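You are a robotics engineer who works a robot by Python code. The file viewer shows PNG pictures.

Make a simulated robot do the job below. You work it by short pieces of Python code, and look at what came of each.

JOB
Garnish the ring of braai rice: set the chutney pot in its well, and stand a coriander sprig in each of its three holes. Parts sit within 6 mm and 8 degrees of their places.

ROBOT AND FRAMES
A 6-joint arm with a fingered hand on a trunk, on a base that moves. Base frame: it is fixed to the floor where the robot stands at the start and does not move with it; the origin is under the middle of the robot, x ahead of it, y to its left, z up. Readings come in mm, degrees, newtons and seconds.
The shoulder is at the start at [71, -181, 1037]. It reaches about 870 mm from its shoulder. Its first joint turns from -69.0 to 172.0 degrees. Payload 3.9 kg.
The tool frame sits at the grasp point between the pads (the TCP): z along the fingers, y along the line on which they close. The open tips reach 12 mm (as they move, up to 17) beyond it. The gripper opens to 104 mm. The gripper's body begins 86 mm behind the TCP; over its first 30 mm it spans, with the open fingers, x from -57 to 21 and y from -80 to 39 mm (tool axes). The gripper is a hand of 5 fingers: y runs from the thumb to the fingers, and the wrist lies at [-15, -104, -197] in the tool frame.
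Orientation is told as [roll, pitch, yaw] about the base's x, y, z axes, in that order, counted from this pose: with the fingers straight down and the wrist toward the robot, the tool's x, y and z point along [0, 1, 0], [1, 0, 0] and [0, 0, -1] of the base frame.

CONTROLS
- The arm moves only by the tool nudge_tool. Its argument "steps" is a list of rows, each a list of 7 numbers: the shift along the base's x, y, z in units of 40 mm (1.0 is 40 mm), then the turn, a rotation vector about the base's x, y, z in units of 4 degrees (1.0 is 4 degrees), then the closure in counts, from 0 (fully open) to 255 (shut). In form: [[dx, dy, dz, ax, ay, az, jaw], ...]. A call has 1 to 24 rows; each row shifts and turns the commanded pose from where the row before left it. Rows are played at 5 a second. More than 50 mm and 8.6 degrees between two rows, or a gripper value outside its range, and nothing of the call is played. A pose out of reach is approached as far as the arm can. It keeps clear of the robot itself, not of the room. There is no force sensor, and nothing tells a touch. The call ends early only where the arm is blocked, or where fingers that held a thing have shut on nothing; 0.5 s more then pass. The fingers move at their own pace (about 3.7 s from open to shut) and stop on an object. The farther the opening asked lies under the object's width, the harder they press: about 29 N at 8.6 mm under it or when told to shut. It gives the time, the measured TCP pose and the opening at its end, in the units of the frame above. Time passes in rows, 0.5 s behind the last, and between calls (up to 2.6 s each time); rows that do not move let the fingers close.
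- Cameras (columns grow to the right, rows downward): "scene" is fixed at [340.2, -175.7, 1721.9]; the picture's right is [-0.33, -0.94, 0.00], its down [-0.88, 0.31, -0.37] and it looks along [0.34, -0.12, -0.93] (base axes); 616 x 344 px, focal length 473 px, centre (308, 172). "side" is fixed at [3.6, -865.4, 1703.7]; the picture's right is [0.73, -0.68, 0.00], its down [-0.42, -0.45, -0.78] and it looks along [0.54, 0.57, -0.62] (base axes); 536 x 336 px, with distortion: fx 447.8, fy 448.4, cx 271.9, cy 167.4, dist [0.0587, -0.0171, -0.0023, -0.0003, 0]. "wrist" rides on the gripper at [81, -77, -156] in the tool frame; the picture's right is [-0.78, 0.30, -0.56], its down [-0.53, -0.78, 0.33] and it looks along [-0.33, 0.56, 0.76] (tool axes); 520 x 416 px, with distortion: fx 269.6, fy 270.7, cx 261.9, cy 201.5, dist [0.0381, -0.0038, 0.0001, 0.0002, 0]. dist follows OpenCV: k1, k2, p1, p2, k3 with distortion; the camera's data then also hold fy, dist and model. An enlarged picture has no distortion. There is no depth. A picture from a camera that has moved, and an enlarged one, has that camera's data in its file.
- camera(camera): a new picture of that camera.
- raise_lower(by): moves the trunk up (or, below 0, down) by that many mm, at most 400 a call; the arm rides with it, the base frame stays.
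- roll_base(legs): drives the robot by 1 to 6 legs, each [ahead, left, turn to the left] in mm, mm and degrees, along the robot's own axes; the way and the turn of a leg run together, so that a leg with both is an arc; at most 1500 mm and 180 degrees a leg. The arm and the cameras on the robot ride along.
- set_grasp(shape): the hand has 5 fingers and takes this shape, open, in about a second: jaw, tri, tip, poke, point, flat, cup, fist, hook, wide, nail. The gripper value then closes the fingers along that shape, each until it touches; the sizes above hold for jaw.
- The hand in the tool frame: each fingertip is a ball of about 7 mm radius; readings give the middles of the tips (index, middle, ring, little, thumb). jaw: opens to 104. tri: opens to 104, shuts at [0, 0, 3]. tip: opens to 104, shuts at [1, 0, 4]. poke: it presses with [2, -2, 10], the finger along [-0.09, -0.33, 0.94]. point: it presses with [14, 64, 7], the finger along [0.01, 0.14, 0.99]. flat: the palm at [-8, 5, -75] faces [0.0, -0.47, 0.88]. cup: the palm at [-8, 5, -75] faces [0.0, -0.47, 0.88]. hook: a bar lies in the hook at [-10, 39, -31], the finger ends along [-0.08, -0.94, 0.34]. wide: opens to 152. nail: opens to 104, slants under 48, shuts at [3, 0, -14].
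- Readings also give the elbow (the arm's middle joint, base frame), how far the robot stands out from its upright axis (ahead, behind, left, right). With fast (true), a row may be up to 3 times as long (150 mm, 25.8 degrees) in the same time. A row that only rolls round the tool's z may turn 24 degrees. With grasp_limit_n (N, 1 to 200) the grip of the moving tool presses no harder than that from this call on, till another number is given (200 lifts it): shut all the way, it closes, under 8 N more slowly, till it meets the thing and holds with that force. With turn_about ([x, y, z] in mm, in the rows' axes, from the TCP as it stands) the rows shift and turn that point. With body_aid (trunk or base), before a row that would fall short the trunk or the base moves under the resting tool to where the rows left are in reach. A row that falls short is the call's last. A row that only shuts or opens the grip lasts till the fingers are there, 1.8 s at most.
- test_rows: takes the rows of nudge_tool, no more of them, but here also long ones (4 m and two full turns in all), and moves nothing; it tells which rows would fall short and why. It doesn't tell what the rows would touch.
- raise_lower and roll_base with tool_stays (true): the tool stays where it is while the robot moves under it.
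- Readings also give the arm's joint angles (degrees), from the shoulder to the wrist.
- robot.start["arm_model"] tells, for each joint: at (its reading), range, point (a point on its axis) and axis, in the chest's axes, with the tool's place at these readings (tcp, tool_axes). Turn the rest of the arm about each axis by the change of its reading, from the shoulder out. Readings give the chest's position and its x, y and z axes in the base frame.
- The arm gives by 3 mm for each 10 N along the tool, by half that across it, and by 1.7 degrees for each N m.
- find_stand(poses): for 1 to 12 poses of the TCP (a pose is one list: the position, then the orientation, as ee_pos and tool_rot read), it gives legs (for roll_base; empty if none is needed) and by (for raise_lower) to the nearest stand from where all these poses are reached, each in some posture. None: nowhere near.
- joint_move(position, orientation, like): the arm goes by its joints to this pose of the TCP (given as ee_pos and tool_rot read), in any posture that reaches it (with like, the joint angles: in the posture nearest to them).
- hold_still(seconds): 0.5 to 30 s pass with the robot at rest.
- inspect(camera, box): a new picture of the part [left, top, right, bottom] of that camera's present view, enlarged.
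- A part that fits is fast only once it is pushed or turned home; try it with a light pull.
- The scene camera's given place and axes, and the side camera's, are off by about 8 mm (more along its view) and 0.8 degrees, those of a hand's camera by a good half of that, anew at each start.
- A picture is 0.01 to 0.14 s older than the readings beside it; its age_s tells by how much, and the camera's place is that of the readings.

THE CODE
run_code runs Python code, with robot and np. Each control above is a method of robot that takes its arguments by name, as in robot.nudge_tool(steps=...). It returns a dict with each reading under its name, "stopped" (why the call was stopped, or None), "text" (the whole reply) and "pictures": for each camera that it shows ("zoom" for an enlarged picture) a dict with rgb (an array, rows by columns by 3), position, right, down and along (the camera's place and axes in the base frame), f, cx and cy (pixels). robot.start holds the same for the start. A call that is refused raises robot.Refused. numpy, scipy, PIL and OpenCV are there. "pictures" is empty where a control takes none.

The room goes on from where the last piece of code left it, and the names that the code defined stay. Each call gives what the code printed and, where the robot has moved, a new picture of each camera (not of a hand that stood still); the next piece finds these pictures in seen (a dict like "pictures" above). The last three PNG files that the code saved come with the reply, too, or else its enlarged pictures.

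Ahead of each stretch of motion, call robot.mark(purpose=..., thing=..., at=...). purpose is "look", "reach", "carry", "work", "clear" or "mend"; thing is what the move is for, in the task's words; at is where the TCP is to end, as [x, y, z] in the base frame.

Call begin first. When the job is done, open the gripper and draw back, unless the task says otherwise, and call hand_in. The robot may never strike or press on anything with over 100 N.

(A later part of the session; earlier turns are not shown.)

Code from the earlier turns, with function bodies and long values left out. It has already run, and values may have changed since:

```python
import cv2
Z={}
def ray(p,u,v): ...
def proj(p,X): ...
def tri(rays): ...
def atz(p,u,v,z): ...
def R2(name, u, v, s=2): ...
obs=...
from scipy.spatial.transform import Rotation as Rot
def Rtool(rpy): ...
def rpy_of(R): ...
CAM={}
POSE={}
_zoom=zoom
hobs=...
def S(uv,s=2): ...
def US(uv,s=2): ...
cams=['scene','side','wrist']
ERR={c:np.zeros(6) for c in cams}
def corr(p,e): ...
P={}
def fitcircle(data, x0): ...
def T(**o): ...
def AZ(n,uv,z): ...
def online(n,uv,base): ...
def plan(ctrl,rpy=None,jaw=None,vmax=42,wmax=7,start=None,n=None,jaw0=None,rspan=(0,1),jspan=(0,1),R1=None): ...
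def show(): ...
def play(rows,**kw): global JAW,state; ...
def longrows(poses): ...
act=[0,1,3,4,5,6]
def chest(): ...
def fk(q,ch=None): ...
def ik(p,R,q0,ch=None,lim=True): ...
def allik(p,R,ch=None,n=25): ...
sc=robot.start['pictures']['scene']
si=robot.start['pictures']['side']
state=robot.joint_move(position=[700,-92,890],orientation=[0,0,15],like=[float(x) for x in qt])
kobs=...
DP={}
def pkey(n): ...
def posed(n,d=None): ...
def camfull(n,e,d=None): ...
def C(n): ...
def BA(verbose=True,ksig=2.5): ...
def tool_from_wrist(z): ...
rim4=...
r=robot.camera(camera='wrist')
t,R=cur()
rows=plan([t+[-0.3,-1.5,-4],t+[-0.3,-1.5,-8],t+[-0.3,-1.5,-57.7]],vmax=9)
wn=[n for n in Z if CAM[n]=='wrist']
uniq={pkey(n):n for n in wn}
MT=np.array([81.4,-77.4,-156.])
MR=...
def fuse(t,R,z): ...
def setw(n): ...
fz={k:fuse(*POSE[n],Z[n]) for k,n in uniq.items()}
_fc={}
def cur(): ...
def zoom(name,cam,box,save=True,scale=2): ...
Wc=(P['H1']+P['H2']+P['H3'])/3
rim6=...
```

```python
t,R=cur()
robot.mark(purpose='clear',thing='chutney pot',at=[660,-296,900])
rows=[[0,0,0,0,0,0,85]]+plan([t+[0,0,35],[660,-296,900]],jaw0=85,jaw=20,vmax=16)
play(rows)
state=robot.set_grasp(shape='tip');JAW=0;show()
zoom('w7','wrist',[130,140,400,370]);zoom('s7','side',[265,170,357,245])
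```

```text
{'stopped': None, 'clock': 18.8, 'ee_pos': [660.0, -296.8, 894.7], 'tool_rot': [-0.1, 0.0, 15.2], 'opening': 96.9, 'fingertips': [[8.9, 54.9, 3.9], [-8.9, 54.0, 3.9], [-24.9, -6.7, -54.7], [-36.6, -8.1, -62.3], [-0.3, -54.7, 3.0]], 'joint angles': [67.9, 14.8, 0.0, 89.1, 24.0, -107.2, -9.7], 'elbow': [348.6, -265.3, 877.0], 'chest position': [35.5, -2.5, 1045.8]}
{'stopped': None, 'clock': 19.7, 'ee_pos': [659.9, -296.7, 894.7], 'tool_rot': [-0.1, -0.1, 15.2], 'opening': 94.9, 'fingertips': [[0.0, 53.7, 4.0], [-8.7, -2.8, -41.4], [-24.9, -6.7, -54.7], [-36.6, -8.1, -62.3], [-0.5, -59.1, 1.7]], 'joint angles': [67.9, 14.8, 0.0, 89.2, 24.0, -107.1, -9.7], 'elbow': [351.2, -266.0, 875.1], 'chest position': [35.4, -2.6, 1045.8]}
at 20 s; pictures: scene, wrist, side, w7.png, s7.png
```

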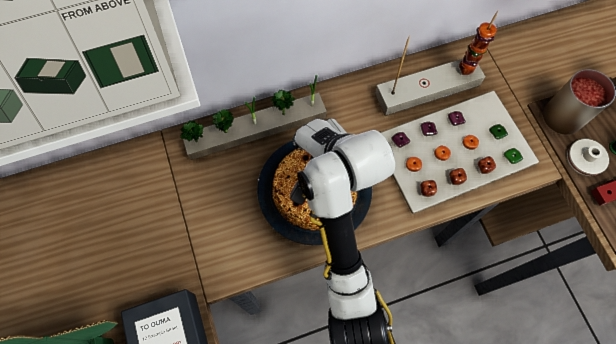

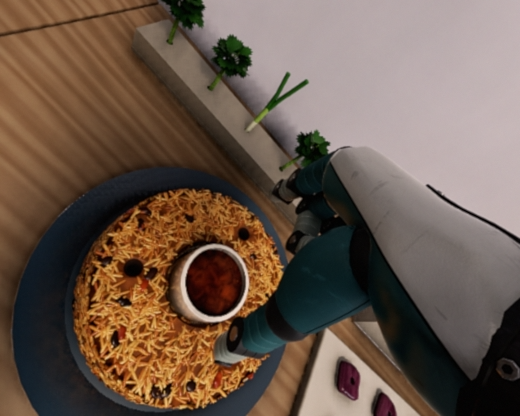

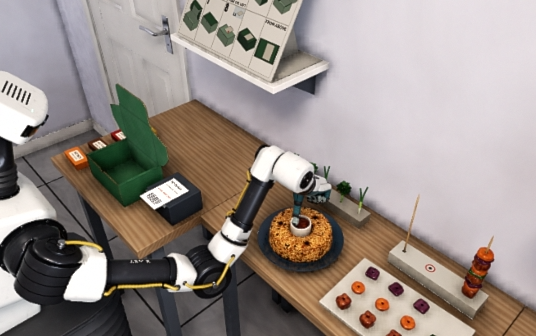

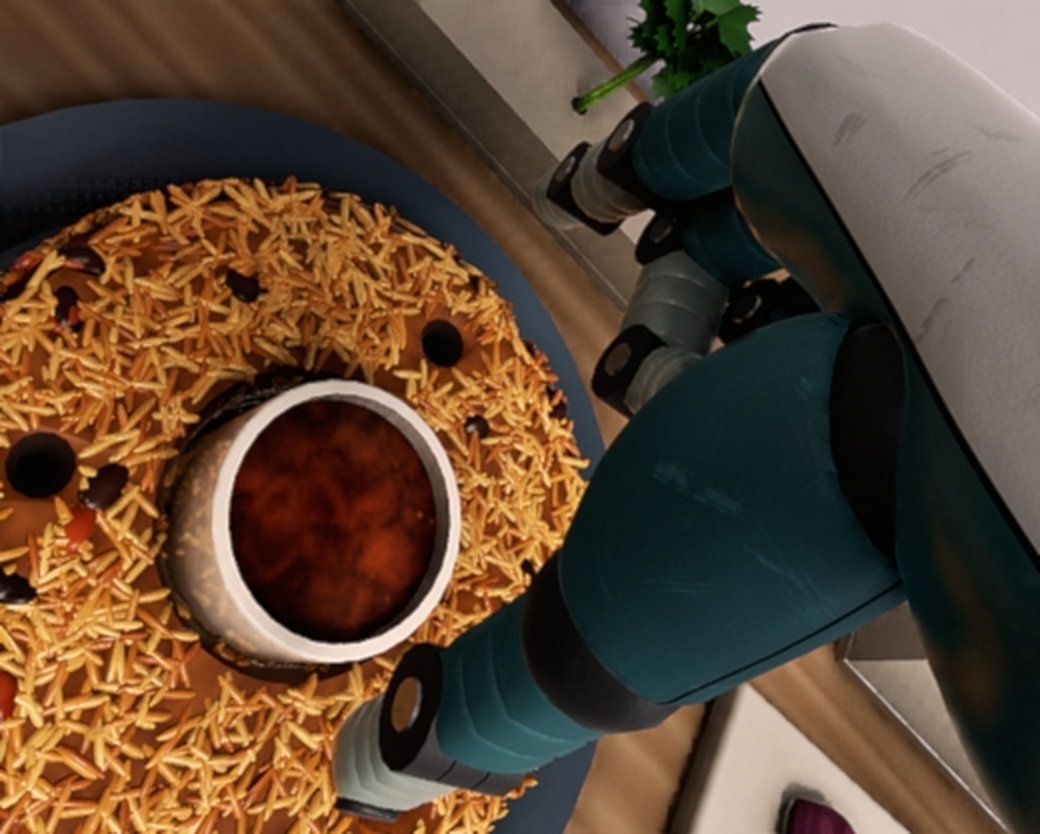

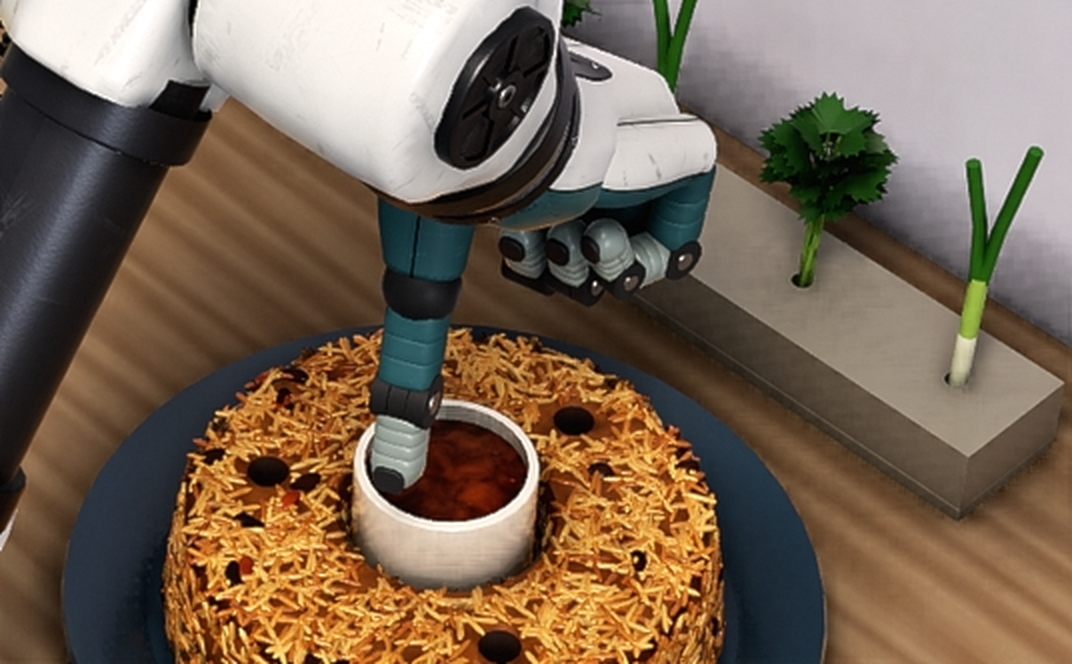

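```python
obs['H1']['w7']=(441,343);obs['H2']['w7']=(40,465);obs['S3']['w7']=(580,104)
BA(False)
print({k:P[k] for k in('H1','H2','H3','S1','S2','S3')})
print('pot',fitcircle([('w7',[(332,378),(211,505),(461,520),(333,664),(243,415),(425,420),(250,617),(425,617)]),('s7',[(353,462),(541,463),(447,530),(510,415),(385,514),(512,511)])],[644,-296,850,28]))
def tray(n,uv):
    o,d=ray(C(n),*S(uv));t,R=posed(n);return R.T@(o-t),R.T@d
def tplane(n,uv,ax,val):
    o,d=tray(n,uv);return o+d*(val-o[ax])/d[ax]
for lab,n,uv,xs in [('mid DIP','w7',(617,360),(-3,0)),('mid PIP','w7',(660,228),(-3,1)),('idx DIP','w7',(567,165),(8,11)),('idx PIP','w7',(623,135),(13,17)),('th IP','w7',(407,705),(10,14)),
  ('lit PIP','s7',(686,263),(-53,-57)),('lit DIP','s7',(632,284),(-45,-49)),('ring DIP','s7',(596,290),(-33,-36)),('th IP s','s7',(435,402),(-4,-8)),
  ('idx DIP48','w3',(568,157),(16,18)),('idx PIP48','w3',(675,58),(18,21)),('th IP48','w3',(457,733),(10,14)),('th IP48 s','s3',(434,402),(-4,-8))]:
    print(lab,[tplane(n,uv,0,x) for x in xs])
print('th MCP',tri([tray('w7',(585,650)),tray('s7',(423,288))]),tri([tray('w4',(790,630)),tray('s4',(478,185))]))
def line3(views):
    # views: {name:(uv1,uv2)} -> 3D line as x,y at heights
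    Ns=[];bs=[]
    for n,(a,b) in views.items():
        o,d1=ray(C(n),*S(a));_,d2=ray(C(n),*S(b));N=np.cross(d1,d2);N/=np.linalg.norm(N);Ns.append(N);bs.append(N@o)
    Ns=np.array(Ns);bs=np.array(bs)
    return lambda z: np.r_[np.linalg.lstsq(Ns[:,:2],bs-Ns[:,2]*z,rcond=None)[0],z]
L3=line3({'rack_sc':((592,470),(592,410)),'spr_si':((458,590),(481,445)),'rack_wr':((378,495),(442,405)),'w7':((582,104),(645,62))})
L2=line3({'pot_sc':((651,152),(651,138)),'pot_si':((705,428),(711,350)),'pot_wr':((785,442),(829,342)),'w4b':((404,412),(458,338))})
L1=line3({'pot_si':((527,315),(526,245)),'pot_wr':((535,237),(566,130)),'w4b':((226,212),(263,120))})
for L in(L1,L2,L3): print(L(812),L(836),L(865))
```

```text
{'H1': array([ 701.4 , -295.49,  833.69]), 'H2': array([ 616.03, -245.95,  833.65]), 'H3': array([ 615.8 , -344.75,  833.57]), 'S1': array([824.48, -93.16, 811.62]), 'S2': array([ 824.36, -158.12,  811.62]), 'S3': array([ 823.98, -288.15,  811.78])}
pot (array([ 642.88, -295.41,  855.19,   28.28]), np.float64(0.9184296549986506))
mid DIP [array([ -3.  ,   6.37, -29.37]), array([  0.  ,   3.44, -33.91])]
mid PIP [array([ -3.  ,  34.13, -31.5 ]), array([  1.  ,  28.88, -37.45])]
idx DIP [array([ 8.  , 52.94, -8.85]), array([ 11.  ,  47.61, -14.94])]
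idx PIP [array([ 13.  ,  42.49, -36.29]), array([ 17.  ,  35.48, -43.37])]
th IP [array([ 10.  , -54.31, -21.77]), array([ 14.  , -55.47, -29.38])]
lit PIP [array([-53.  ,  12.22, -46.74]), array([-57.  ,   2.51, -56.14])]
lit DIP [array([-45.  ,  -6.59, -49.4 ]), array([-49.  , -15.84, -58.54])]
ring DIP [array([-33.  ,  -4.26, -39.47]), array([-36.  , -10.99, -46.17])]
th IP s [array([ -4.  , -45.45, -14.02]), array([ -8.  , -53.28, -22.54])]
idx DIP48 [array([16.  , 40.53, -8.75]), array([ 18.  ,  36.92, -13.31])]
idx PIP48 [array([ 18.  ,  44.13, -34.75]), array([ 21.  ,  38.37, -40.56])]
th IP48 [array([ 10.  , -42.23, -21.95]), array([ 14.  , -44.08, -29.54])]
th IP48 s [array([ -4.  , -31.85, -12.27]), array([ -8.  , -37.95, -18.36])]
th MCP (array([  3.87, -43.72, -51.73]), [np.float64(1.7192644647164712), np.float64(1.7192644647164954)]) (array([  1.94, -41.72, -52.22]), [np.float64(0.2353100945720024), np.float64(0.23531009457202706)])
[823.16 -94.09 812.  ] [821.33 -94.56 836.  ] [819.12 -95.11 865.  ]
[ 824.5  -159.15  812.  ] [ 820.95 -161.27  836.  ] [ 816.65 -163.84  865.  ]
[ 825.4  -288.73  812.  ] [ 825.15 -289.32  836.  ] [ 824.83 -290.04  865.  ]
at 20 s; pictures: none, as the robot has not moved
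```

```python
def handpts(w):
    ch=[[((2,-38,-100),18),((2,-38-0.06*w,-52),11),((2,-(w/2+8)-14+0.17*w,-16),9),((0,-(w/2+8),3),7)],
    [((12,25,-75),11),((7,33+0.17*w,-33),8.5),((3,w/2+7+14-0.14*w,-8),7.5),((0,w/2+7,4),7)],
    [((-8,28,-78),10),((-9,31,-33),8.5),((-9,5,-30),7.5),((-9,-3,-45),7)],
    [((-28,25,-78),10),((-28,20,-37),8.5),((-26,-4,-40),7.5),((-25,-7,-56),7)],
    [((-47,18,-80),10),((-45,12,-47),8),((-38,-7,-49),7.5),((-37,-8,-63),7)]]
    for x in (10,-8,-28,-45): ch.append([((x,22,-80),13),((-15+(x+15)*0.7,-50,-135),22)])
    ch.append([((-15,-60,-153),38),((-15,-104,-153),38),((-15,-104,-197),42)])
    out=[]
    for c in ch:
        for (a,ra),(b,rb) in zip(c[:-1],c[1:]):
            for u in np.linspace(0,1,10): out.append([*(np.array(a)*(1-u)+np.array(b)*u),ra*(1-u)+rb*u])
    return np.array(out)
PIN=np.array([0.3,0,3.6])
HEAD={'S1':np.array([820.7,-95,864]),'S2':np.array([823,-161.5,865]),'S3':np.array([827,-290.7,865])}
def clear(t,R,w,heads):
    h=handpts(w);X=t+h[:,:3]@R.T;r=h[:,3];o={}
    def cyl(c,rad,top):
        a=np.hypot(X[:,0]-c[0],X[:,1]-c[1])-rad;b=X[:,2]-top
        return (np.where((a>0)&(b>0),np.hypot(a,b),np.maximum(a,b))-r).min()
    o['pot']=cyl((643.3,-295.5),28,854.5);o['ring']=cyl((644.4,-295.4),88,835)
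    a=abs(X[:,0]-824)-25;b=X[:,2]-812;o['rack']=(np.where((a>0)&(b>0),np.hypot(a,b),np.maximum(a,b))-r).min()
    o['wall']=(890-X[:,0]-r).min()
    for k,c in heads.items(): o[k]=(np.linalg.norm(X-c,axis=1)-r-20).min()
    for k,ta,tb in(('O1','o1a','o1b'),('O2','o2a','o2b')):
        m=P[k]+[0,0,60];Q=np.vstack([np.linspace(P[k],m,10),np.linspace(m,P[ta],8),np.linspace(m,P[tb],8)])
        o[k]=(np.linalg.norm(X[:,None]-Q[None],axis=2)-r[:,None]-3.5).min()
    return {k:round(float(v)) for k,v in o.items()}
def vis(Xp,t,R,cam):
    h=handpts(4);X=t+h[:,:3]@R.T;r=h[:,3];X=np.vstack([X,t+R@PIN+[0,0,30]]);r=np.r_[r,21]
    o={'scene':sc['position'],'side':si['position'],'wrist':t+R@MT}[cam];d=o-Xp;L=np.linalg.norm(d);d/=L
    s=np.clip((X-Xp)@d,0,L-40);return round(float((np.linalg.norm(X-Xp-s[:,None]*d,axis=1)-r).min()))
qn=state['joint angles']
for th in (35,45,60):
  for nm,pin,hd in (('S3',[825.8,-289.5,834],HEAD),('S2',[824,-160,834],HEAD),('S1',[822.5,-94.3,834],HEAD),('H1',P['H1']+[0,0,22],{}),('H2',P['H2']+[0,0,22],{}),('H3',P['H3']+[0,0,22],{})):
    for ps in (0,-30,-60,-75,-90,-110):
        R=Rtool([th,0,ps]);t=np.array(pin)-R@PIN;q,e=ik(t,R,[64,4,0,61,-10,-54,77-ps-60]);c=clear(t,R,20 if nm[0]=='S' else 12,hd)
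        print(th,nm,ps,np.round(q[act]),round(e),{k:v for k,v in c.items() if v<12},[vis(np.array(pin)-[0,0,47],t,R,k) for k in cams])
```

```text
35 S3 0 [ 94.  16.  18.  42. -65.  -7.] 38 {'S3': 0, 'O2': -11} [7, -3, -7]
35 S3 -30 [ 80.  11.  42.  18. -61.  32.] 0 {'S3': 1, 'O2': -12} [-1, 0, -7]
35 S3 -60 [ 74.   3.  49. -16. -63.  72.] 0 {'S3': 1, 'O2': 8} [-12, -4, -7]
35 S3 -75 [ 77.  -1.  41. -32. -66.  91.] 0 {'S3': 2} [-19, -2, -7]
35 S3 -90 [ 84.  -4.  24. -44. -68. 113.] 0 {'S3': 2} [-15, 9, -7]
35 S3 -110 [ 94.  -6.   2. -51. -74. 138.] 28 {'S3': 3, 'O1': 7} [-13, 17, -7]
35 S2 0 [ 94.   5.  17.  36. -61.   1.] 10 {'S2': 0, 'S3': 11, 'O1': -13} [3, -4, -7]
35 S2 -30 [ 74.  -2.  53.   3. -64.  44.] 0 {'S2': 0, 'O1': -11} [-7, 8, -7]
35 S2 -60 [ 73. -11.  49. -30. -66.  81.] 0 {'S2': 0, 'O1': 6} [-17, -4, -7]
35 S2 -75 [ 77. -13.  37. -43. -69. 101.] 0 {'S2': 0} [-13, 8, -7]
35 S2 -90 [ 94. -15.   2. -51. -68. 130.] 0 {'S1': 5, 'S2': 0} [-12, 15, -7]
35 S2 -110 [ 94. -17.   2. -53. -80. 145.] 41 {'S1': -5, 'S2': 1} [-12, 21, -7]
35 S1 0 [ 94.  -1.  16.  32. -58.   6.] 3 {'S1': 1, 'S2': -19, 'O1': 7} [1, -1, -7]
35 S1 -30 [ 74.  -9.  52.  -4. -63.  48.] 0 {'S1': 0, 'S2': -17} [-10, 11, -7]
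35 S1 -60 [ 74. -17.  44. -37. -65.  87.] 0 {'S1': -1, 'S2': -1} [-12, -1, -7]
35 S1 -75 [ 81. -19.  29. -49. -69. 109.] 0 {'S1': -1, 'S2': 0} [-13, 10, -7]
35 S1 -90 [ 93. -20.   2. -53. -71. 134.] 12 {'S1': -1, 'S2': 6} [-11, 18, -7]
35 S1 -110 [ 94. -22.   2. -53. -83. 148.] 55 {'S1': -1} [-7, 24, -7]
35 H1 0 [ 66.  25.  73.  52. -88.  14.] 0 {'pot': 6} [3, -17, -7]
35 H1 -30 [ 56.  19.  92.  24. -85.  45.] 0 {'pot': 6} [-4, -6, -7]
35 H1 -60 [ 55.   5.  93. -12. -87.  66.] 0 {} [-4, -9, -7]
35 H1 -75 [ 56.  -1.  88. -29. -88.  77.] 0 {'pot': 9} [-5, 1, -7]
35 H1 -90 [ 59.  -5.  80. -42. -91.  91.] 0 {'pot': 9} [-14, 9, -7]
35 H1 -110 [ 66.  -8.  64. -53. -98. 111.] 0 {'pot': 9} [-11, 15, -7]
35 H2 0 [ 49.  29. 105.  56. -91.  32.] 0 {'pot': 9} [-1, -26, -7]
35 H2 -30 [ 43.  17. 117.  21. -96.  53.] 0 {'pot': 5} [-7, -8, -7]
35 H2 -60 [ 45.  -5. 114. -22. -97.  61.] 0 {'pot': 4} [0, -12, -7]
35 H2 -75 [ 46. -12. 108. -40. -95.  69.] 0 {'pot': 5} [2, 2, -7]
35 H2 -90 [ 49. -16. 100. -54. -96.  82.] 0 {'pot': 8} [-3, 11, -7]
35 H2 -110 [  54.  -18.   86.  -65. -103.  102.] 0 {} [-7, 16, -7]
35 H3 0 [ 50.  43.  93.  70. -85.  22.] 0 {} [3, -27, -7]
35 H3 -30 [ 39.  40. 111.  42. -82.  57.] 0 {} [-2, -15, -7]
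35 H3 -60 [ 42.  19. 113.   2. -96.  71.] 0 {} [-6, -11, -7]
35 H3 -75 [ 45.   9. 109. -19. -99.  75.] 0 {} [-1, -3, -7]
35 H3 -90 [  49.    2.  102.  -35. -100.   83.] 0 {'pot': 10} [1, 8, -7]
35 H3 -110 [  54.   -3.   90.  -51. -104.   98.] 0 {'pot': 6} [-9, 11, -7]
45 S3 0 [ 91.  18.  20.  52. -66.  -6.] 46 {'S3': 5, 'O2': -12} [7, 2, -7]
45 S3 -30 [ 75.  14.  48.  29. -59.  34.] 0 {'S3': 6, 'O2': -12} [-1, -21, -7]
45 S3 -60 [ 67.   4.  58. -12. -58.  75.] 0 {'S3': 6, 'O2': 8} [-6, -10, -7]
45 S3 -75 [ 69.  -1.  52. -31. -60.  95.] 0 {'S3': 7} [-4, -3, -7]
45 S3 -90 [ 74.  -4.  40. -46. -65. 115.] 0 {'ring': 10, 'S3': 7} [-10, 5, -7]
45 S3 -110 [ 91.  -6.   2. -58. -69. 148.] 11 {'ring': 11, 'S3': 6, 'O1': 11} [-13, 13, -7]
45 S2 0 [ 92.   8.  19.  47. -62.   0.] 15 {'S2': 4, 'S3': -5, 'O1': -14} [4, -12, -7]
45 S2 -30 [ 70.  -0.  59.  12. -61.  45.] 0 {'S2': 5, 'O1': -12} [-7, -16, -7]
45 S2 -60 [ 66. -10.  58. -28. -59.  84.] 0 {'S2': 5, 'O1': 8} [-2, -10, -7]
45 S2 -75 [ 69. -14.  49. -46. -63. 105.] 0 {'S2': 5} [-8, 1, -7]
45 S2 -90 [ 77. -16.  31. -57. -69. 127.] 0 {'S1': 8, 'S2': 5} [-11, 11, -7]
45 S2 -110 [ 91. -17.   2. -61. -77. 154.] 26 {'S1': -6, 'S2': 6} [-11, 18, -7]
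45 S1 0 [ 92.   2.  18.  43. -58.   4.] 6 {'S1': 3, 'S2': -15, 'O1': 2} [2, -16, -7]
45 S1 -30 [ 69.  -7.  59.   4. -59.  49.] 0 {'S1': 4, 'S2': -18} [-9, -12, -7]
45 S1 -60 [ 67. -17.  54. -37. -59.  90.] 0 {'S1': 4, 'S2': -4} [-5, -11, -7]
45 S1 -75 [ 71. -20.  42. -53. -63. 112.] 0 {'S1': 4, 'S2': 0} [-11, 3, -7]
45 S1 -90 [ 83. -21.  17. -61. -70. 137.] 0 {'S1': 4, 'S2': 9} [-11, 14, -7]
45 S1 -110 [ 91. -23.   2. -61. -80. 157.] 41 {'S1': 4} [-7, 20, -7]
45 H1 0 [ 65.  28.  69.  63. -85.  16.] 0 {'pot': 6} [3, -9, -7]
45 H1 -30 [ 51.  24.  95.  34. -76.  51.] 0 {'pot': 5} [-3, -22, -7]
45 H1 -60 [ 49.   8.  99.  -7. -80.  72.] 0 {'pot': 2} [-4, -9, -7]
45 H1 -75 [ 51.  -0.  94. -26. -81.  83.] 0 {'pot': -3} [3, -6, -7]
45 H1 -90 [ 53.  -6.  86. -43. -83.  96.] 0 {'pot': -3} [4, 7, -7]
45 H1 -110 [ 60.  -9.  70. -58. -90. 116.] 0 {'pot': -3} [-3, 12, -7]
45 H2 0 [ 46.  35. 102.  68. -82.  34.] 0 {'pot': -3} [-1, -21, -7]
45 H2 -30 [ 37.  24. 119.  31. -83.  62.] 0 {'pot': 3} [-6, -16, -7]
45 H2 -60 [ 39.  -2. 119. -16. -89.  68.] 0 {'pot': 3} [-1, -12, -7]
45 H2 -75 [ 40. -12. 113. -37. -86.  75.] 0 {'pot': 5} [2, -1, -7]
45 H2 -90 [ 42. -18. 105. -54. -86.  87.] 0 {'pot': 9} [2, 6, -7]
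45 H2 -110 [ 48. -21.  91. -70. -93. 108.] 0 {} [2, 15, -7]
45 H3 0 [ 49.  46.  88.  81. -80.  22.] 0 {} [3, -6, -7]
45 H3 -30 [ 32.  48. 111.  51. -66.  64.] 0 {} [-1, -22, -7]
45 H3 -60 [ 35.  25. 118.   7. -85.  82.] 0 {} [-7, -12, -7]
45 H3 -75 [ 39.  12. 114. -15. -90.  84.] 0 {} [-2, -5, -7]
45 H3 -90 [ 42.   2. 108. -35. -91.  90.] 0 {'pot': 10} [4, 3, -7]
45 H3 -110 [ 48.  -4.  95. -54. -96. 105.] 0 {'pot': 6} [5, 9, -7]
60 S3 0 [ 88.  21.  21.  67. -67.  -4.] 58 {'rack': 0, 'S3': 7, 'O2': -9} [7, 12, -6]
60 S3 -30 [ 70.  17.  51.  47. -51.  33.] 0 {'rack': 0, 'S3': 7, 'O2': -11} [0, -17, -6]
60 S3 -60 [ 59.   6.  65.  -7. -45.  82.] 0 {'pot': 1, 'ring': 0, 'rack': 10, 'S3': 7, 'O2': 6} [-5, -9, -6]
60 S3 -75 [ 60.   0.  60. -33. -47. 106.] 0 {'pot': -1, 'ring': -6, 'S3': 7} [3, -5, -6]
60 S3 -90 [ 64.  -4.  49. -53. -54. 128.] 0 {'ring': -11, 'S3': 8} [5, 1, -6]
60 S3 -110 [ 80.  -7.  16. -70. -67. 159.] 0 {'ring': -11, 'S3': 8} [-4, 8, -6]
60 S2 0 [ 88.  11.  21.  63. -62.  -0.] 23 {'rack': 0, 'S2': 6, 'S3': -12, 'O1': -9} [4, 10, -6]
60 S2 -30 [ 64.   3.  64.  27. -52.  47.] 0 {'ring': 10, 'rack': 0, 'S2': 7, 'O1': -10} [-7, -21, -6]
60 S2 -60 [ 58.  -9.  65. -26. -46.  91.] 0 {'rack': 11, 'S2': 8, 'O1': 7} [3, -7, -6]
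60 S2 -75 [ 60. -13.  57. -51. -50. 116.] 0 {'S2': 7} [5, -5, -6]
60 S2 -90 [ 66. -16.  42. -68. -59. 138.] 0 {'S2': 7} [-2, 4, -6]
60 S2 -110 [ 86. -17.   2. -74. -73. 170.] 13 {'S1': -3, 'S2': 7} [-1, 14, -6]
60 S1 0 [ 88.   5.  20.  60. -59.   2.] 12 {'rack': 0, 'S1': 5, 'S2': -13, 'O1': -2} [2, 2, -6]
60 S1 -30 [ 63.  -5.  65.  17. -50.  51.] 0 {'rack': 0, 'S1': 6, 'S2': -21} [-8, -19, -6]
60 S1 -60 [ 59. -16.  62. -37. -45.  97.] 0 {'S1': 6, 'S2': -5} [8, -7, -6]
60 S1 -75 [ 61. -20.  51. -61. -51. 123.] 0 {'S1': 6, 'S2': 3} [1, -3, -6]
60 S1 -90 [ 70. -21.  33. -74. -62. 146.] 0 {'S1': 7} [-3, 6, -6]
60 S1 -110 [ 86. -23.   2. -75. -76. 172.] 29 {'S1': 7} [0, 16, -6]
60 H1 0 [ 65.  31.  62.  79. -80.  15.] 0 {'pot': 5, 'ring': 2} [3, 6, -6]
60 H1 -30 [ 44.  29.  96.  48. -60.  56.] 0 {'pot': 2, 'ring': -1} [-2, -18, -6]
60 H1 -60 [ 40.  11. 103.  -2. -64.  83.] 0 {'pot': -9, 'ring': -1} [-5, -13, -6]
60 H1 -75 [ 42.   1.  99. -25. -66.  94.] 0 {'pot': -17, 'ring': -1} [2, -7, -6]
60 H1 -90 [ 45.  -6.  91. -46. -68. 107.] 0 {'pot': -21, 'ring': -1} [7, -2, -6]
60 H1 -110 [ 52. -11.  76. -66. -78. 128.] 0 {'pot': -21, 'ring': -1} [3, 9, -6]
60 H2 0 [ 42.  40.  98.  84. -70.  34.] 0 {'pot': -13, 'ring': -1} [-1, 1, -6]
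60 H2 -30 [ 27.  33. 120.  41. -61.  72.] 0 {'pot': -2, 'ring': -1} [-6, -17, -6]
60 H2 -60 [ 29.   2. 123.  -9. -73.  79.] 0 {'pot': 2, 'ring': -1} [-2, -12, -6]
60 H2 -75 [ 31. -12. 118. -34. -70.  85.] 0 {'pot': 5, 'ring': 0} [2, -6, -6]
60 H2 -90 [ 33. -20. 109. -56. -68.  99.] 0 {'pot': 9, 'ring': 7} [2, -1, -6]
60 H2 -110 [ 39. -23.  95. -77. -78. 121.] 0 {'ring': 9} [2, 13, -6]
60 H3 0 [ 47.  48.  80.  97. -75.  20.] 0 {'ring': 11} [3, 2, -6]
60 H3 -30 [ 22.  56. 110.  62. -43.  69.] 0 {} [-1, -11, -6]
60 H3 -60 [ 23.  32. 120.   9. -64.  98.] 0 {} [-7, -8, -6]
60 H3 -75 [ 28.  15. 118. -14. -73.  98.] 0 {} [-3, -7, -6]
60 H3 -90 [ 33.   3. 112. -36. -76. 102.] 0 {'pot': 10} [2, -6, -6]
60 H3 -110 [ 39.  -6.  99. -60. -81. 117.] 0 {'pot': 6, 'ring': 5} [5, 8, -6]
at 20 s; pictures: none, as the robot has not moved
```

```python
def check(rows,heads,w0=None,start=None,verbose=False):
    t,R=start if start is not None else cur();q=np.array(state['joint angles']);worst={};qs=[]
    w=state['opening'] if w0 is None else w0
    for r in rows:
        t=t+40*np.array(r[:3]);R=Rot.from_rotvec(np.radians(4*np.array(r[3:6]))).as_matrix()@R
        w+=np.clip(max(4,104*(1-r[6]/255))-w,-5.5,5.5)
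        q,e=ik(t,R,q);qs.append(np.r_[q[act],e]);c=clear(t,R,w,heads)
        if verbose: print(t,np.round(rpy_of(R)),round(w),np.round(q[act]),{k:v for k,v in c.items() if v<15})
        for k,v in c.items(): worst[k]=min(worst.get(k,999),v)
    print(len(rows),'rows',worst,'q',np.round(np.min(qs,0)),np.round(np.max(qs,0)));return worst
Rg=Rtool([40,0,-90]);G=np.array([825.8,-289.5,835])-Rg@PIN
pre=G+[-24,0,8]
rows=plan([[700,-295,925],G+[-60,0,45],pre],R1=Rg,jaw=200,vmax=30,wmax=7.5,rspan=(0,0.85),jspan=(0,0.75))
wv=check(rows,HEAD,w0=104,verbose=True);r=robot.test_rows(steps=rows);print(r['text'])
```

```text
[ 661.85 -296.6   896.13] [ 0. -1. 14.] 103 [  68.   15.   89.   24. -106.   -9.] {}
[ 665.79 -296.42  898.63] [ 1. -2. 10.] 100 [  67.   15.   89.   23. -105.   -6.] {}
[ 672.65 -296.07  901.86] [ 3. -4.  5.] 95 [  67.   14.   90.   20. -103.   -0.] {}
[ 681.06 -295.6   904.22] [ 5. -5. -2.] 89 [  66.   13.   90.   16. -100.    5.] {}
[ 689.75 -295.09  905.17] [ 8. -7. -9.] 84 [ 66.  12.  90.  12. -97.  11.] {}
[ 698.48 -294.54  904.88] [ 11.  -8. -16.] 78 [ 65.  11.  89.   8. -95.  17.] {}
[ 707.12 -293.99  903.55] [ 14.  -9. -23.] 73 [ 65.   9.  88.   3. -92.  23.] {}
[ 715.58 -293.45  901.37] [ 17. -10. -29.] 67 [ 65.   7.  87.  -2. -89.  29.] {}
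[ 723.85 -292.92  898.51] [ 20. -10. -36.] 62 [ 64.   6.  86.  -7. -87.  36.] {}
[ 731.89 -292.41  895.09] [ 23. -10. -43.] 56 [ 64.   4.  84. -12. -84.  43.] {}
[ 739.73 -291.93  891.21] [ 26.  -9. -50.] 51 [ 64.   2.  81. -17. -82.  51.] {}
[ 747.36 -291.48  886.93] [ 28.  -9. -57.] 45 [ 64.   1.  78. -22. -80.  59.] {}
[ 754.8  -291.06  882.32] [ 31.  -7. -64.] 40 [ 65.  -1.  75. -27. -79.  67.] {}
[ 762.05 -290.67  877.41] [ 34.  -6. -71.] 34 [ 66.  -2.  71. -32. -78.  76.] {}
[ 769.11 -290.33  872.24] [ 36.  -4. -78.] 29 [ 67.  -3.  66. -36. -77.  85.] {}
[ 775.99 -290.04  866.83] [ 38.  -2. -84.] 23 [ 68.  -4.  61. -40. -77.  95.] {}
[ 782.7  -289.8   861.19] [ 40.   0. -90.] 22 [ 70.  -5.  55. -43. -77. 103.] {}
[ 789.22 -289.62  855.35] [ 40.   0. -90.] 22 [ 71.  -5.  52. -43. -76. 105.] {'S3': 14}
[ 794.72 -289.53  850.11] [ 40.   0. -90.] 22 [ 72.  -4.  50. -43. -74. 106.] {'ring': 14, 'S3': 12}
[ 798.03 -289.5   846.82] [ 40.   0. -90.] 22 [ 72.  -4.  48. -43. -73. 107.] {'ring': 11, 'S3': 11}
[ 799.26 -289.5   845.56] [ 40.   0. -90.] 22 [ 72.  -4.  47. -43. -73. 107.] {'ring': 10, 'S3': 11}
21 rows {'pot': 32, 'ring': 10, 'rack': 24, 'wall': 81, 'S1': 125, 'S2': 74, 'S3': 11, 'O1': 37, 'O2': 33} q [  64.   -5.   47.  -43. -106.   -9.    0.] [ 72.  15.  90.  24. -73. 107.   0.]
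every row is in reach
fingertips at the last pose, as now bent (base frame): [[801.0, -343.0, 843.0], [761.0, -285.0, 876.0], [744.0, -282.0, 872.0], [731.0, -281.0, 870.0], [800.0, -229.0, 845.0]]
at 22 s; pictures: scene, wrist, side
```

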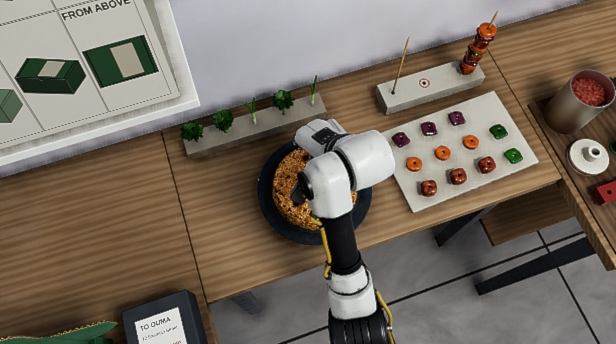

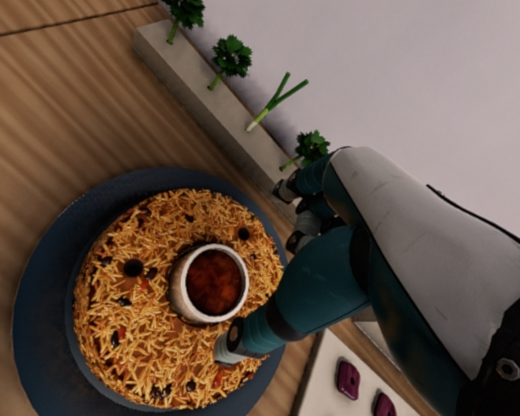

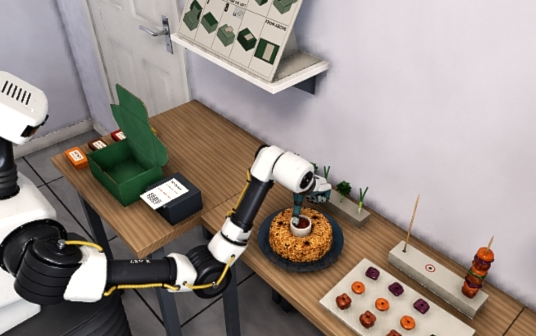

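```python
_play=play
CMD=list(cur())
def play(rows,**kw):
    for r in rows:
        CMD[0]=CMD[0]+40*np.array(r[:3]);CMD[1]=Rot.from_rotvec(np.radians(4*np.array(r[3:6]))).as_matrix()@CMD[1]
    _play(rows,**kw);print('cmd',CMD[0],rpy_of(CMD[1]),'fused',cur()[0],rpy_of(cur()[1]))
def zat(name,cam,X,half,**kw):
    t,R=cur()
    if cam=='wrist':
        p=dict(robot.start['pictures']['wrist']);p['position']=t+R@MT;p['right'],p['down'],p['along']=(R@MR).T
    else: p=robot.start['pictures'][cam]
    u,v=proj(corr(p,ERR[cam]),X)[0];H,W=p['rgb'].shape[:2];hw=half*W/H
    zoom(name,cam,[max(0,u-hw),max(0,v-half),min(W,u+hw),min(H,v+half)],**kw)
def tips(*ns):
    for n in ns:
        t,R=posed(n);print(n,'index',US(proj(C(n),t+R@state['fingertips'][0]))[0],'thumb',US(proj(C(n),t+R@state['fingertips'][4]))[0])
robot.mark(purpose='reach',thing='coriander sprig',at=[float(x) for x in G])
play(rows)
zat('w8','wrist',[815,-289,835],70);zat('s8','side',[815,-289,840],28);zat('c8','scene',[805,-289,840],29);tips('w8','s8','c8')
```

```text
{'stopped': None, 'clock': 27.2, 'ee_pos': [799.9, -288.7, 846.2], 'tool_rot': [39.9, 0.5, -90.0], 'opening': 21.7, 'fingertips': [[0.4, 17.4, 4.5], [-9.4, -3.4, -47.2], [-24.8, -6.8, -56.0], [-36.6, -8.1, -62.3], [0.0, -18.9, 2.5]], 'joint angles': [72.5, -4.6, 0.0, 48.1, -43.1, -73.9, 106.9], 'elbow': [369.7, -156.1, 893.8], 'chest position': [36.4, -2.0, 1045.8]}
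cmd [ 799.26 -289.5   845.56] [ 40.   0. -90.] fused [ 800.02 -289.15  845.99] [ 39.89   0.47 -90.02]
w8 index [646.12 287.88] thumb [561.85 563.54]
s8 index [564.7  380.57] thumb [447.23 306.1 ]
c8 index [715.59 312.98] thumb [522.83 377.12]
at 27 s; pictures: scene, wrist, side, w8.png, s8.png, c8.png
```

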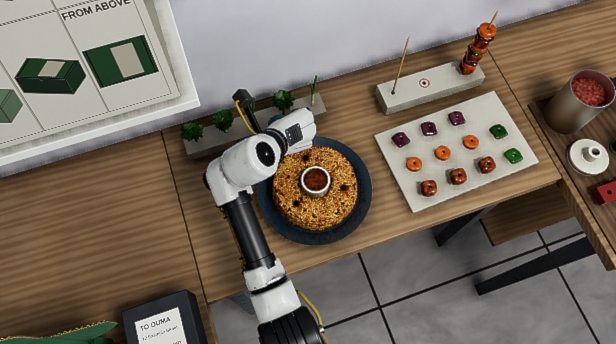

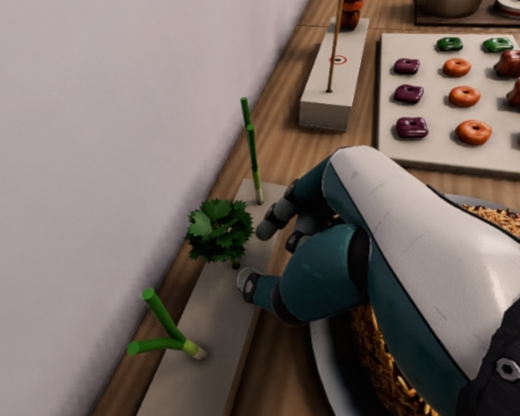

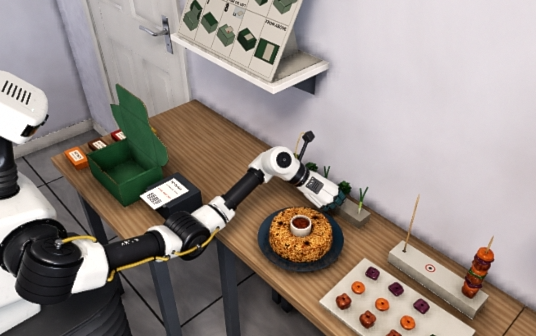

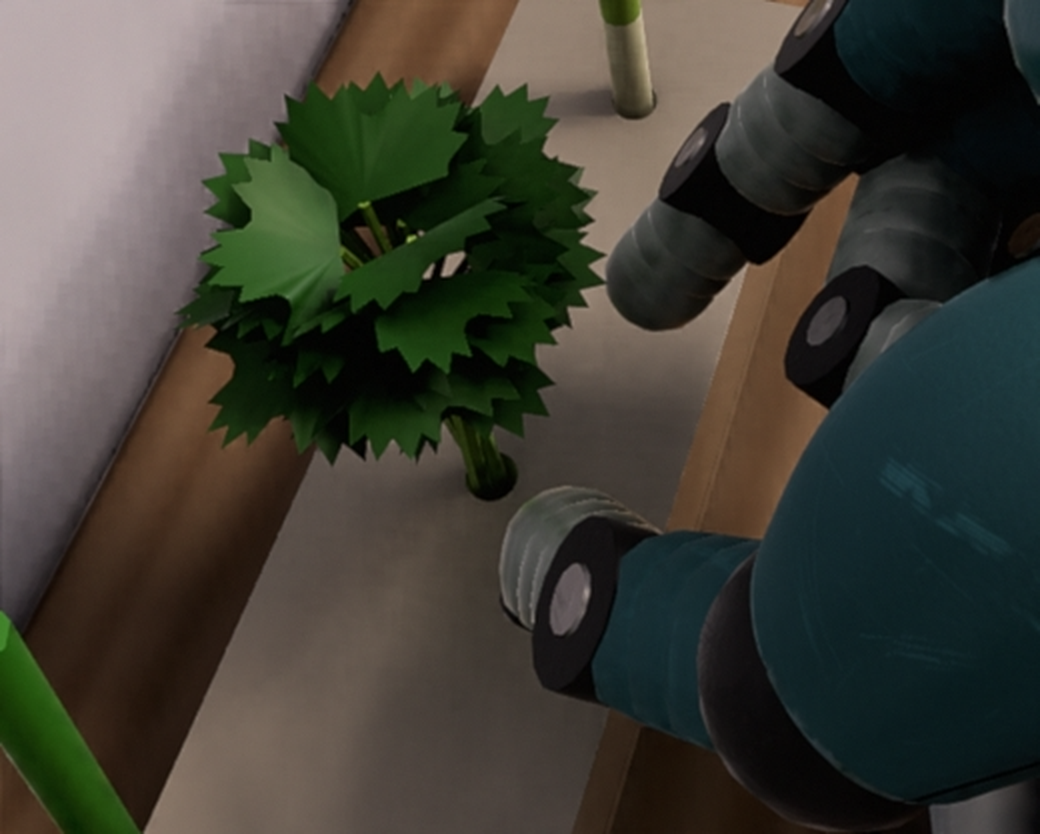

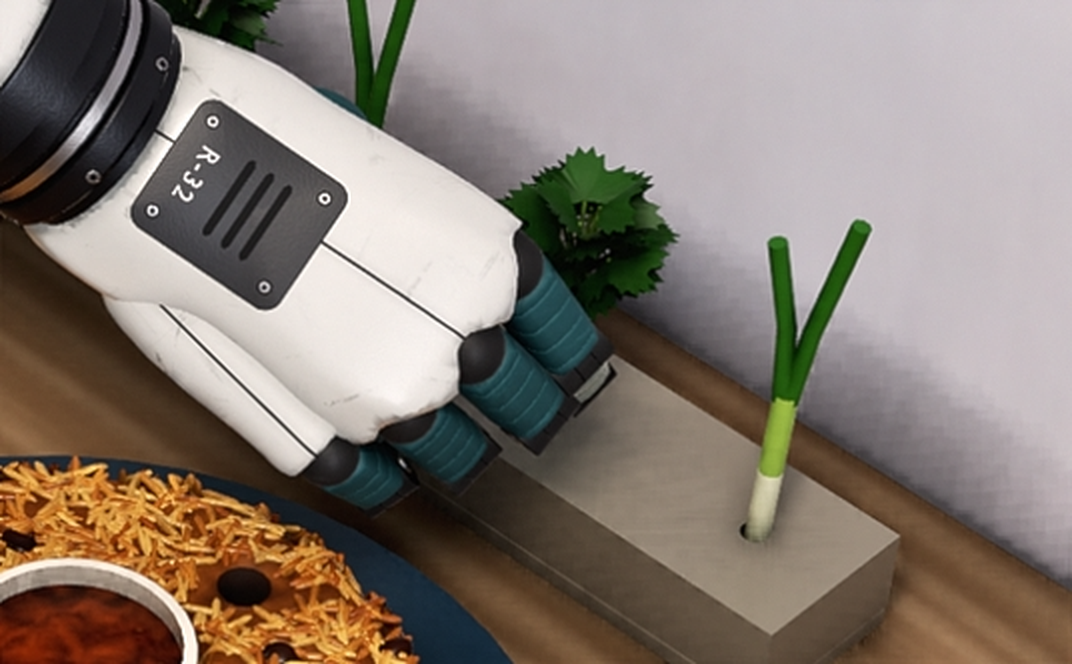

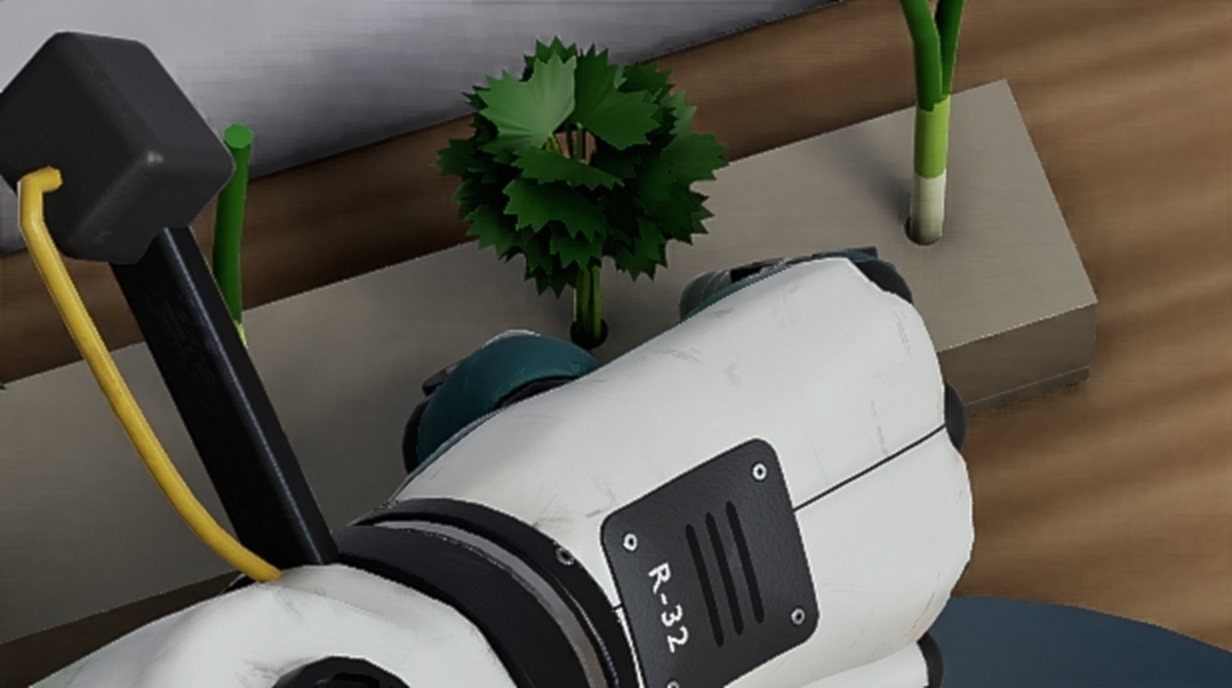

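```python
for k,a,b in (('scr1',(324,198),(759,471)),('scr2',(264,287),(798,616)),('scr3',(152,210),None),('scr4',(212,121),(629,542))):
    hobs[k]['s8']=a
    if b: hobs[k]['c8']=b
obs['S3']['w8']=(491,477);obs['O2']['w8']=(635,103)
for k in('S3','O2'): print(k,US(proj(C('w8'),P[k])))
zoom('w8b','wrist',[290,10,520,170]);zoom('w8c','wrist',[110,80,330,380])
for k in('sk','tg','b1','b2','b3','c1','c2','c3'): print(k,US(proj(C('w8b'),P[k])))
for k in('o1a','o1b','o2a','o2b','O1','rk3','rk2'): print(k,US(proj(C('w8c'),P[k])))
```

```text
S3 [[476.53 481.18]]
O2 [[625.01 105.76]]
sk [[176.11 420.76]]
tg [[217.44 278.63]]
b1 [[ 46.53 462.06]]
b2 [[280.47 489.97]]
b3 [[358.33  94.65]]
c1 [[841.49 596.68]]
c2 [[797.29 433.53]]
c3 [[760.19 303.76]]
o1a [[265.57 750.24]]
o1b [[302.87 602.31]]
o2a [[597.63 133.21]]
o2b [[578.63  54.24]]
O1 [[461.91 769.72]]
rk3 [[581.84 276.06]]
rk2 [[717.05 302.42]]
at 27 s; pictures: w8b.png, w8c.png
```

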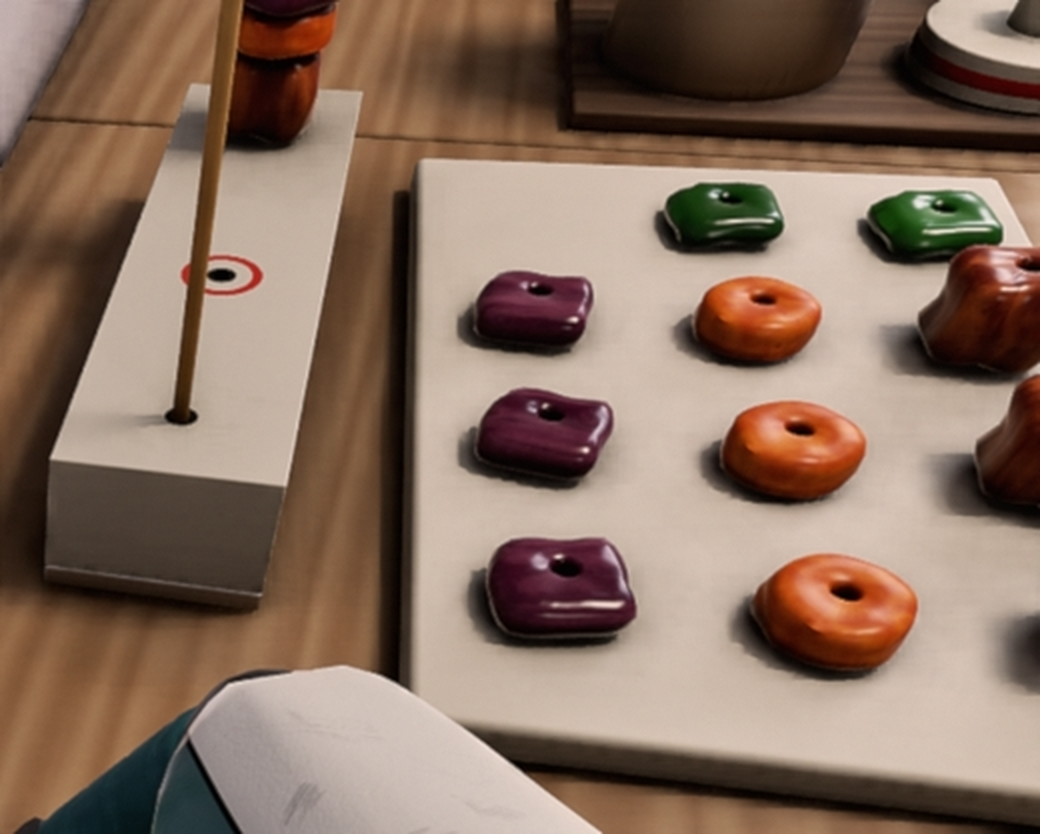

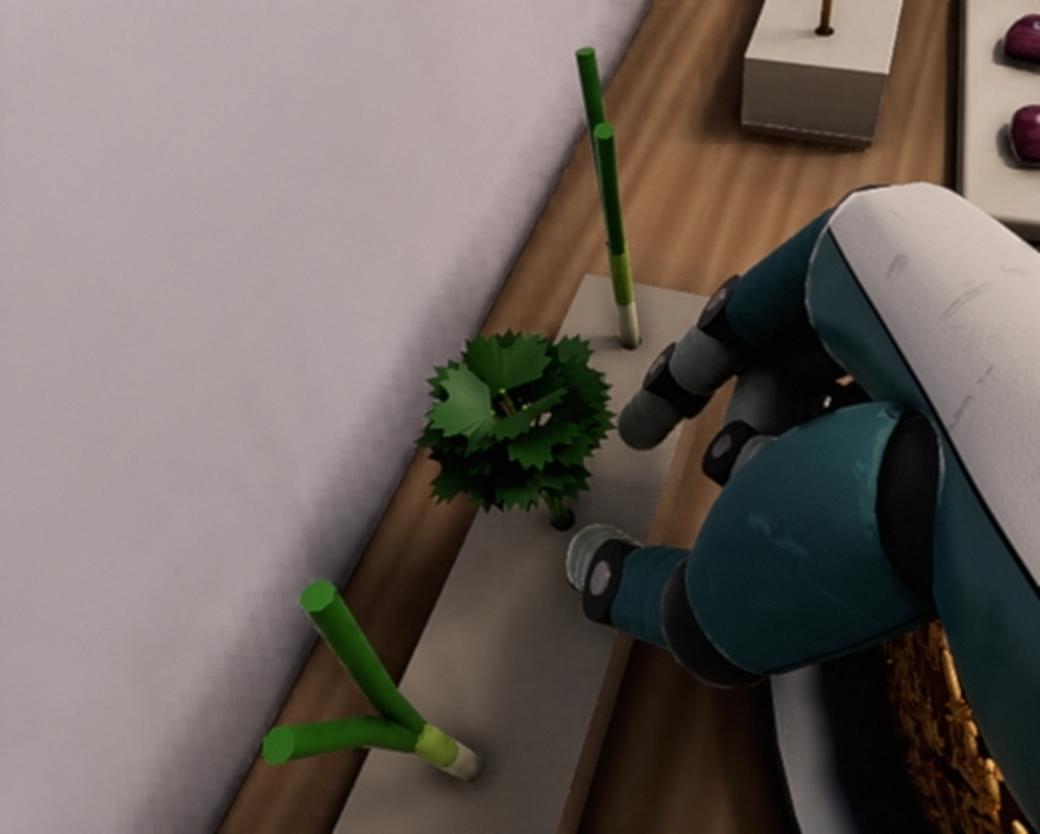

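```python
for k,uv in {'sk':(181,416),'tg':(221,275),'b1':(51,459),'b2':(285,486),'b3':(362,92),'c1':(846,592),'c2':(800,429),'c3':(764,300)}.items(): obs[k]['w8b']=uv
for k,uv in {'o1a':(279,746),'o1b':(318,596),'o2a':(604,131),'o2b':(585,52),'O1':(468,766),'rk3':(586,274)}.items(): obs[k]['w8c']=uv
kobs+=[('w8',(655,281),[0.4,17.4,4.5]),('w8',(560,562),[0,-18.9,2.5]),('c8',(716,304),[0.4,17.4,4.5])]
BA()
tips('w8','c8')
L3=line3({'rack_sc':((592,470),(592,410)),'spr_si':((458,590),(481,445)),'rack_wr':((378,495),(442,405)),'w7':((582,104),(645,62)),'w8':((486,474),(468,422)),'c8':((590,338),(589,270))})
print(L3(812),L3(835),L3(865))
print('head',T(rack_sc=(585,312),spr_si=(512,285),rack_wr=(485,355),w8=(390,270)))
print('leaf bases',T(w8=(365,205),c8=(579,125)),T(w8=(342,252),c8=(555,135)))
t,R=posed('w8');print(t,t+R@PIN)
```

```text
{'scene': array([-2.97,  2.42,  3.94,  0.12,  0.06,  0.1 ]), 'side': array([-0.35, -4.36, -5.54,  0.2 , -0.08, -0.08]), 'wrist': array([ 0.78, -0.34,  2.66, -0.03,  0.23,  0.08])} 49.577269181546185
H1 [ 700.31 -295.65  833.78] [0.48 0.36 1.  ]
H2 [ 615.02 -246.06  833.75] [0.46 0.35 1.02]
H3 [ 614.72 -344.84  833.68] [0.47 0.38 1.01]
S1 [823.52 -93.44 811.6 ] [0.62 0.41 1.04]
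S2 [ 823.37 -158.38  811.62] [0.57 0.38 1.02]
S3 [ 822.78 -288.37  811.85] [0.54 0.38 1.03]
rk1b [799.46 -68.82 782.04] [0.68 0.44 1.19]
{'pot': array([715.74, -86.65, 844.48,  28.1 ])} [array([ 0.18, -0.18,  0.1 ,  0.04, -0.08,  0.02]), array([-0.27, -0.15, -0.1 , -0.01,  0.02, -0.03]), array([-0.4 ,  0.29, -0.28, -0.03,  0.03,  0.02]), array([-0.04,  0.29,  0.01, -0.03, -0.03,  0.07]), array([ 0.03,  0.02, -0.11, -0.  ,  0.03, -0.02]), array([ 0.07,  0.05,  0.03,  0.03, -0.01, -0.05])]
res b2 tray_sc [ 1.04 -0.05]
res tip hand_si [ 0.55 -1.41]
res tip hand_si [ 1.01 -0.08]
res tip hand_si [ 1.49 -0.5 ]
res tip hand_si [0.76 0.44]
res tip tray_wr [1.41 0.18]
res tip tray_wr [ 1.11 -0.79]
res tip tray_wr [1.33 0.56]
res tip hand_wr [ 0.88 -2.98]
res tip s1 [-0.57 -0.65]
res tip w1 [0.88 0.36]
res tip w8 [ 0.64 -0.67]
res tip c8 [-0.69  0.75]
w8 index [649.16 281.84] thumb [565.8  555.96]
c8 index [712.11 308.24] thumb [519.37 372.19]
[ 823.97 -289.02  812.  ] [ 823.85 -289.64  835.  ] [ 823.7  -290.43  865.  ]
head (array([ 826.77, -290.41,  863.86]), [np.float64(0.9298511450518117), np.float64(0.7444678940060302), np.float64(0.6611747059761764), np.float64(0.842056240099825)])
leaf bases (array([ 828.48, -291.67,  873.39]), [np.float64(0.1569427735857143), np.float64(0.15694277358586375)]) (array([ 830.48, -287.72,  869.13]), [np.float64(0.12448656290563945), np.float64(0.12448656290585085)])
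[ 800.09 -289.1   846.02] [ 802.63 -289.08  843.45]
at 27 s; pictures: none, as the robot has not moved
```

```python
t,R=cur();d=np.array([824.4,-289.6,835])-(t+R@PIN)
rows=plan([t+d*[0.5,0.7,0.9],t+d],vmax=8)+[[0,0,0,0,0,0,255]]*2
play(rows,grasp_limit_n=5)
zat('w9','wrist',[824,-289,835],70);zat('s9','side',[815,-289,840],28);zat('c9','scene',[805,-289,840],29);tips('w9','s9','c9')
```

```text
{'stopped': None, 'clock': 30.2, 'ee_pos': [821.0, -289.8, 836.6], 'tool_rot': [40.0, 0.6, -90.0], 'opening': 0.3, 'fingertips': [[1.0, 6.0, 4.4], [-9.0, -3.7, -53.3], [-25.0, -7.2, -59.8], [-36.5, -7.2, -65.6], [-0.3, -10.7, 3.4]], 'joint angles': [77.4, -4.1, 0.0, 36.1, -44.1, -68.6, 112.0], 'elbow': [382.4, -155.6, 917.1], 'chest position': [36.1, -2.0, 1045.8]}
cmd [ 821.1  -289.97  837.15] [ 40.   0. -90.] fused [ 820.66 -289.55  836.53] [ 40.01   0.54 -90.02]
w9 index [535.26 377.21] thumb [504.4  508.32]
s9 index [577.69 343.81] thumb [521.42 313.72]
c9 index [617.74 264.87] thumb [532.15 299.68]
at 30 s; pictures: scene, wrist, side, w9.png, s9.png, c9.png
```

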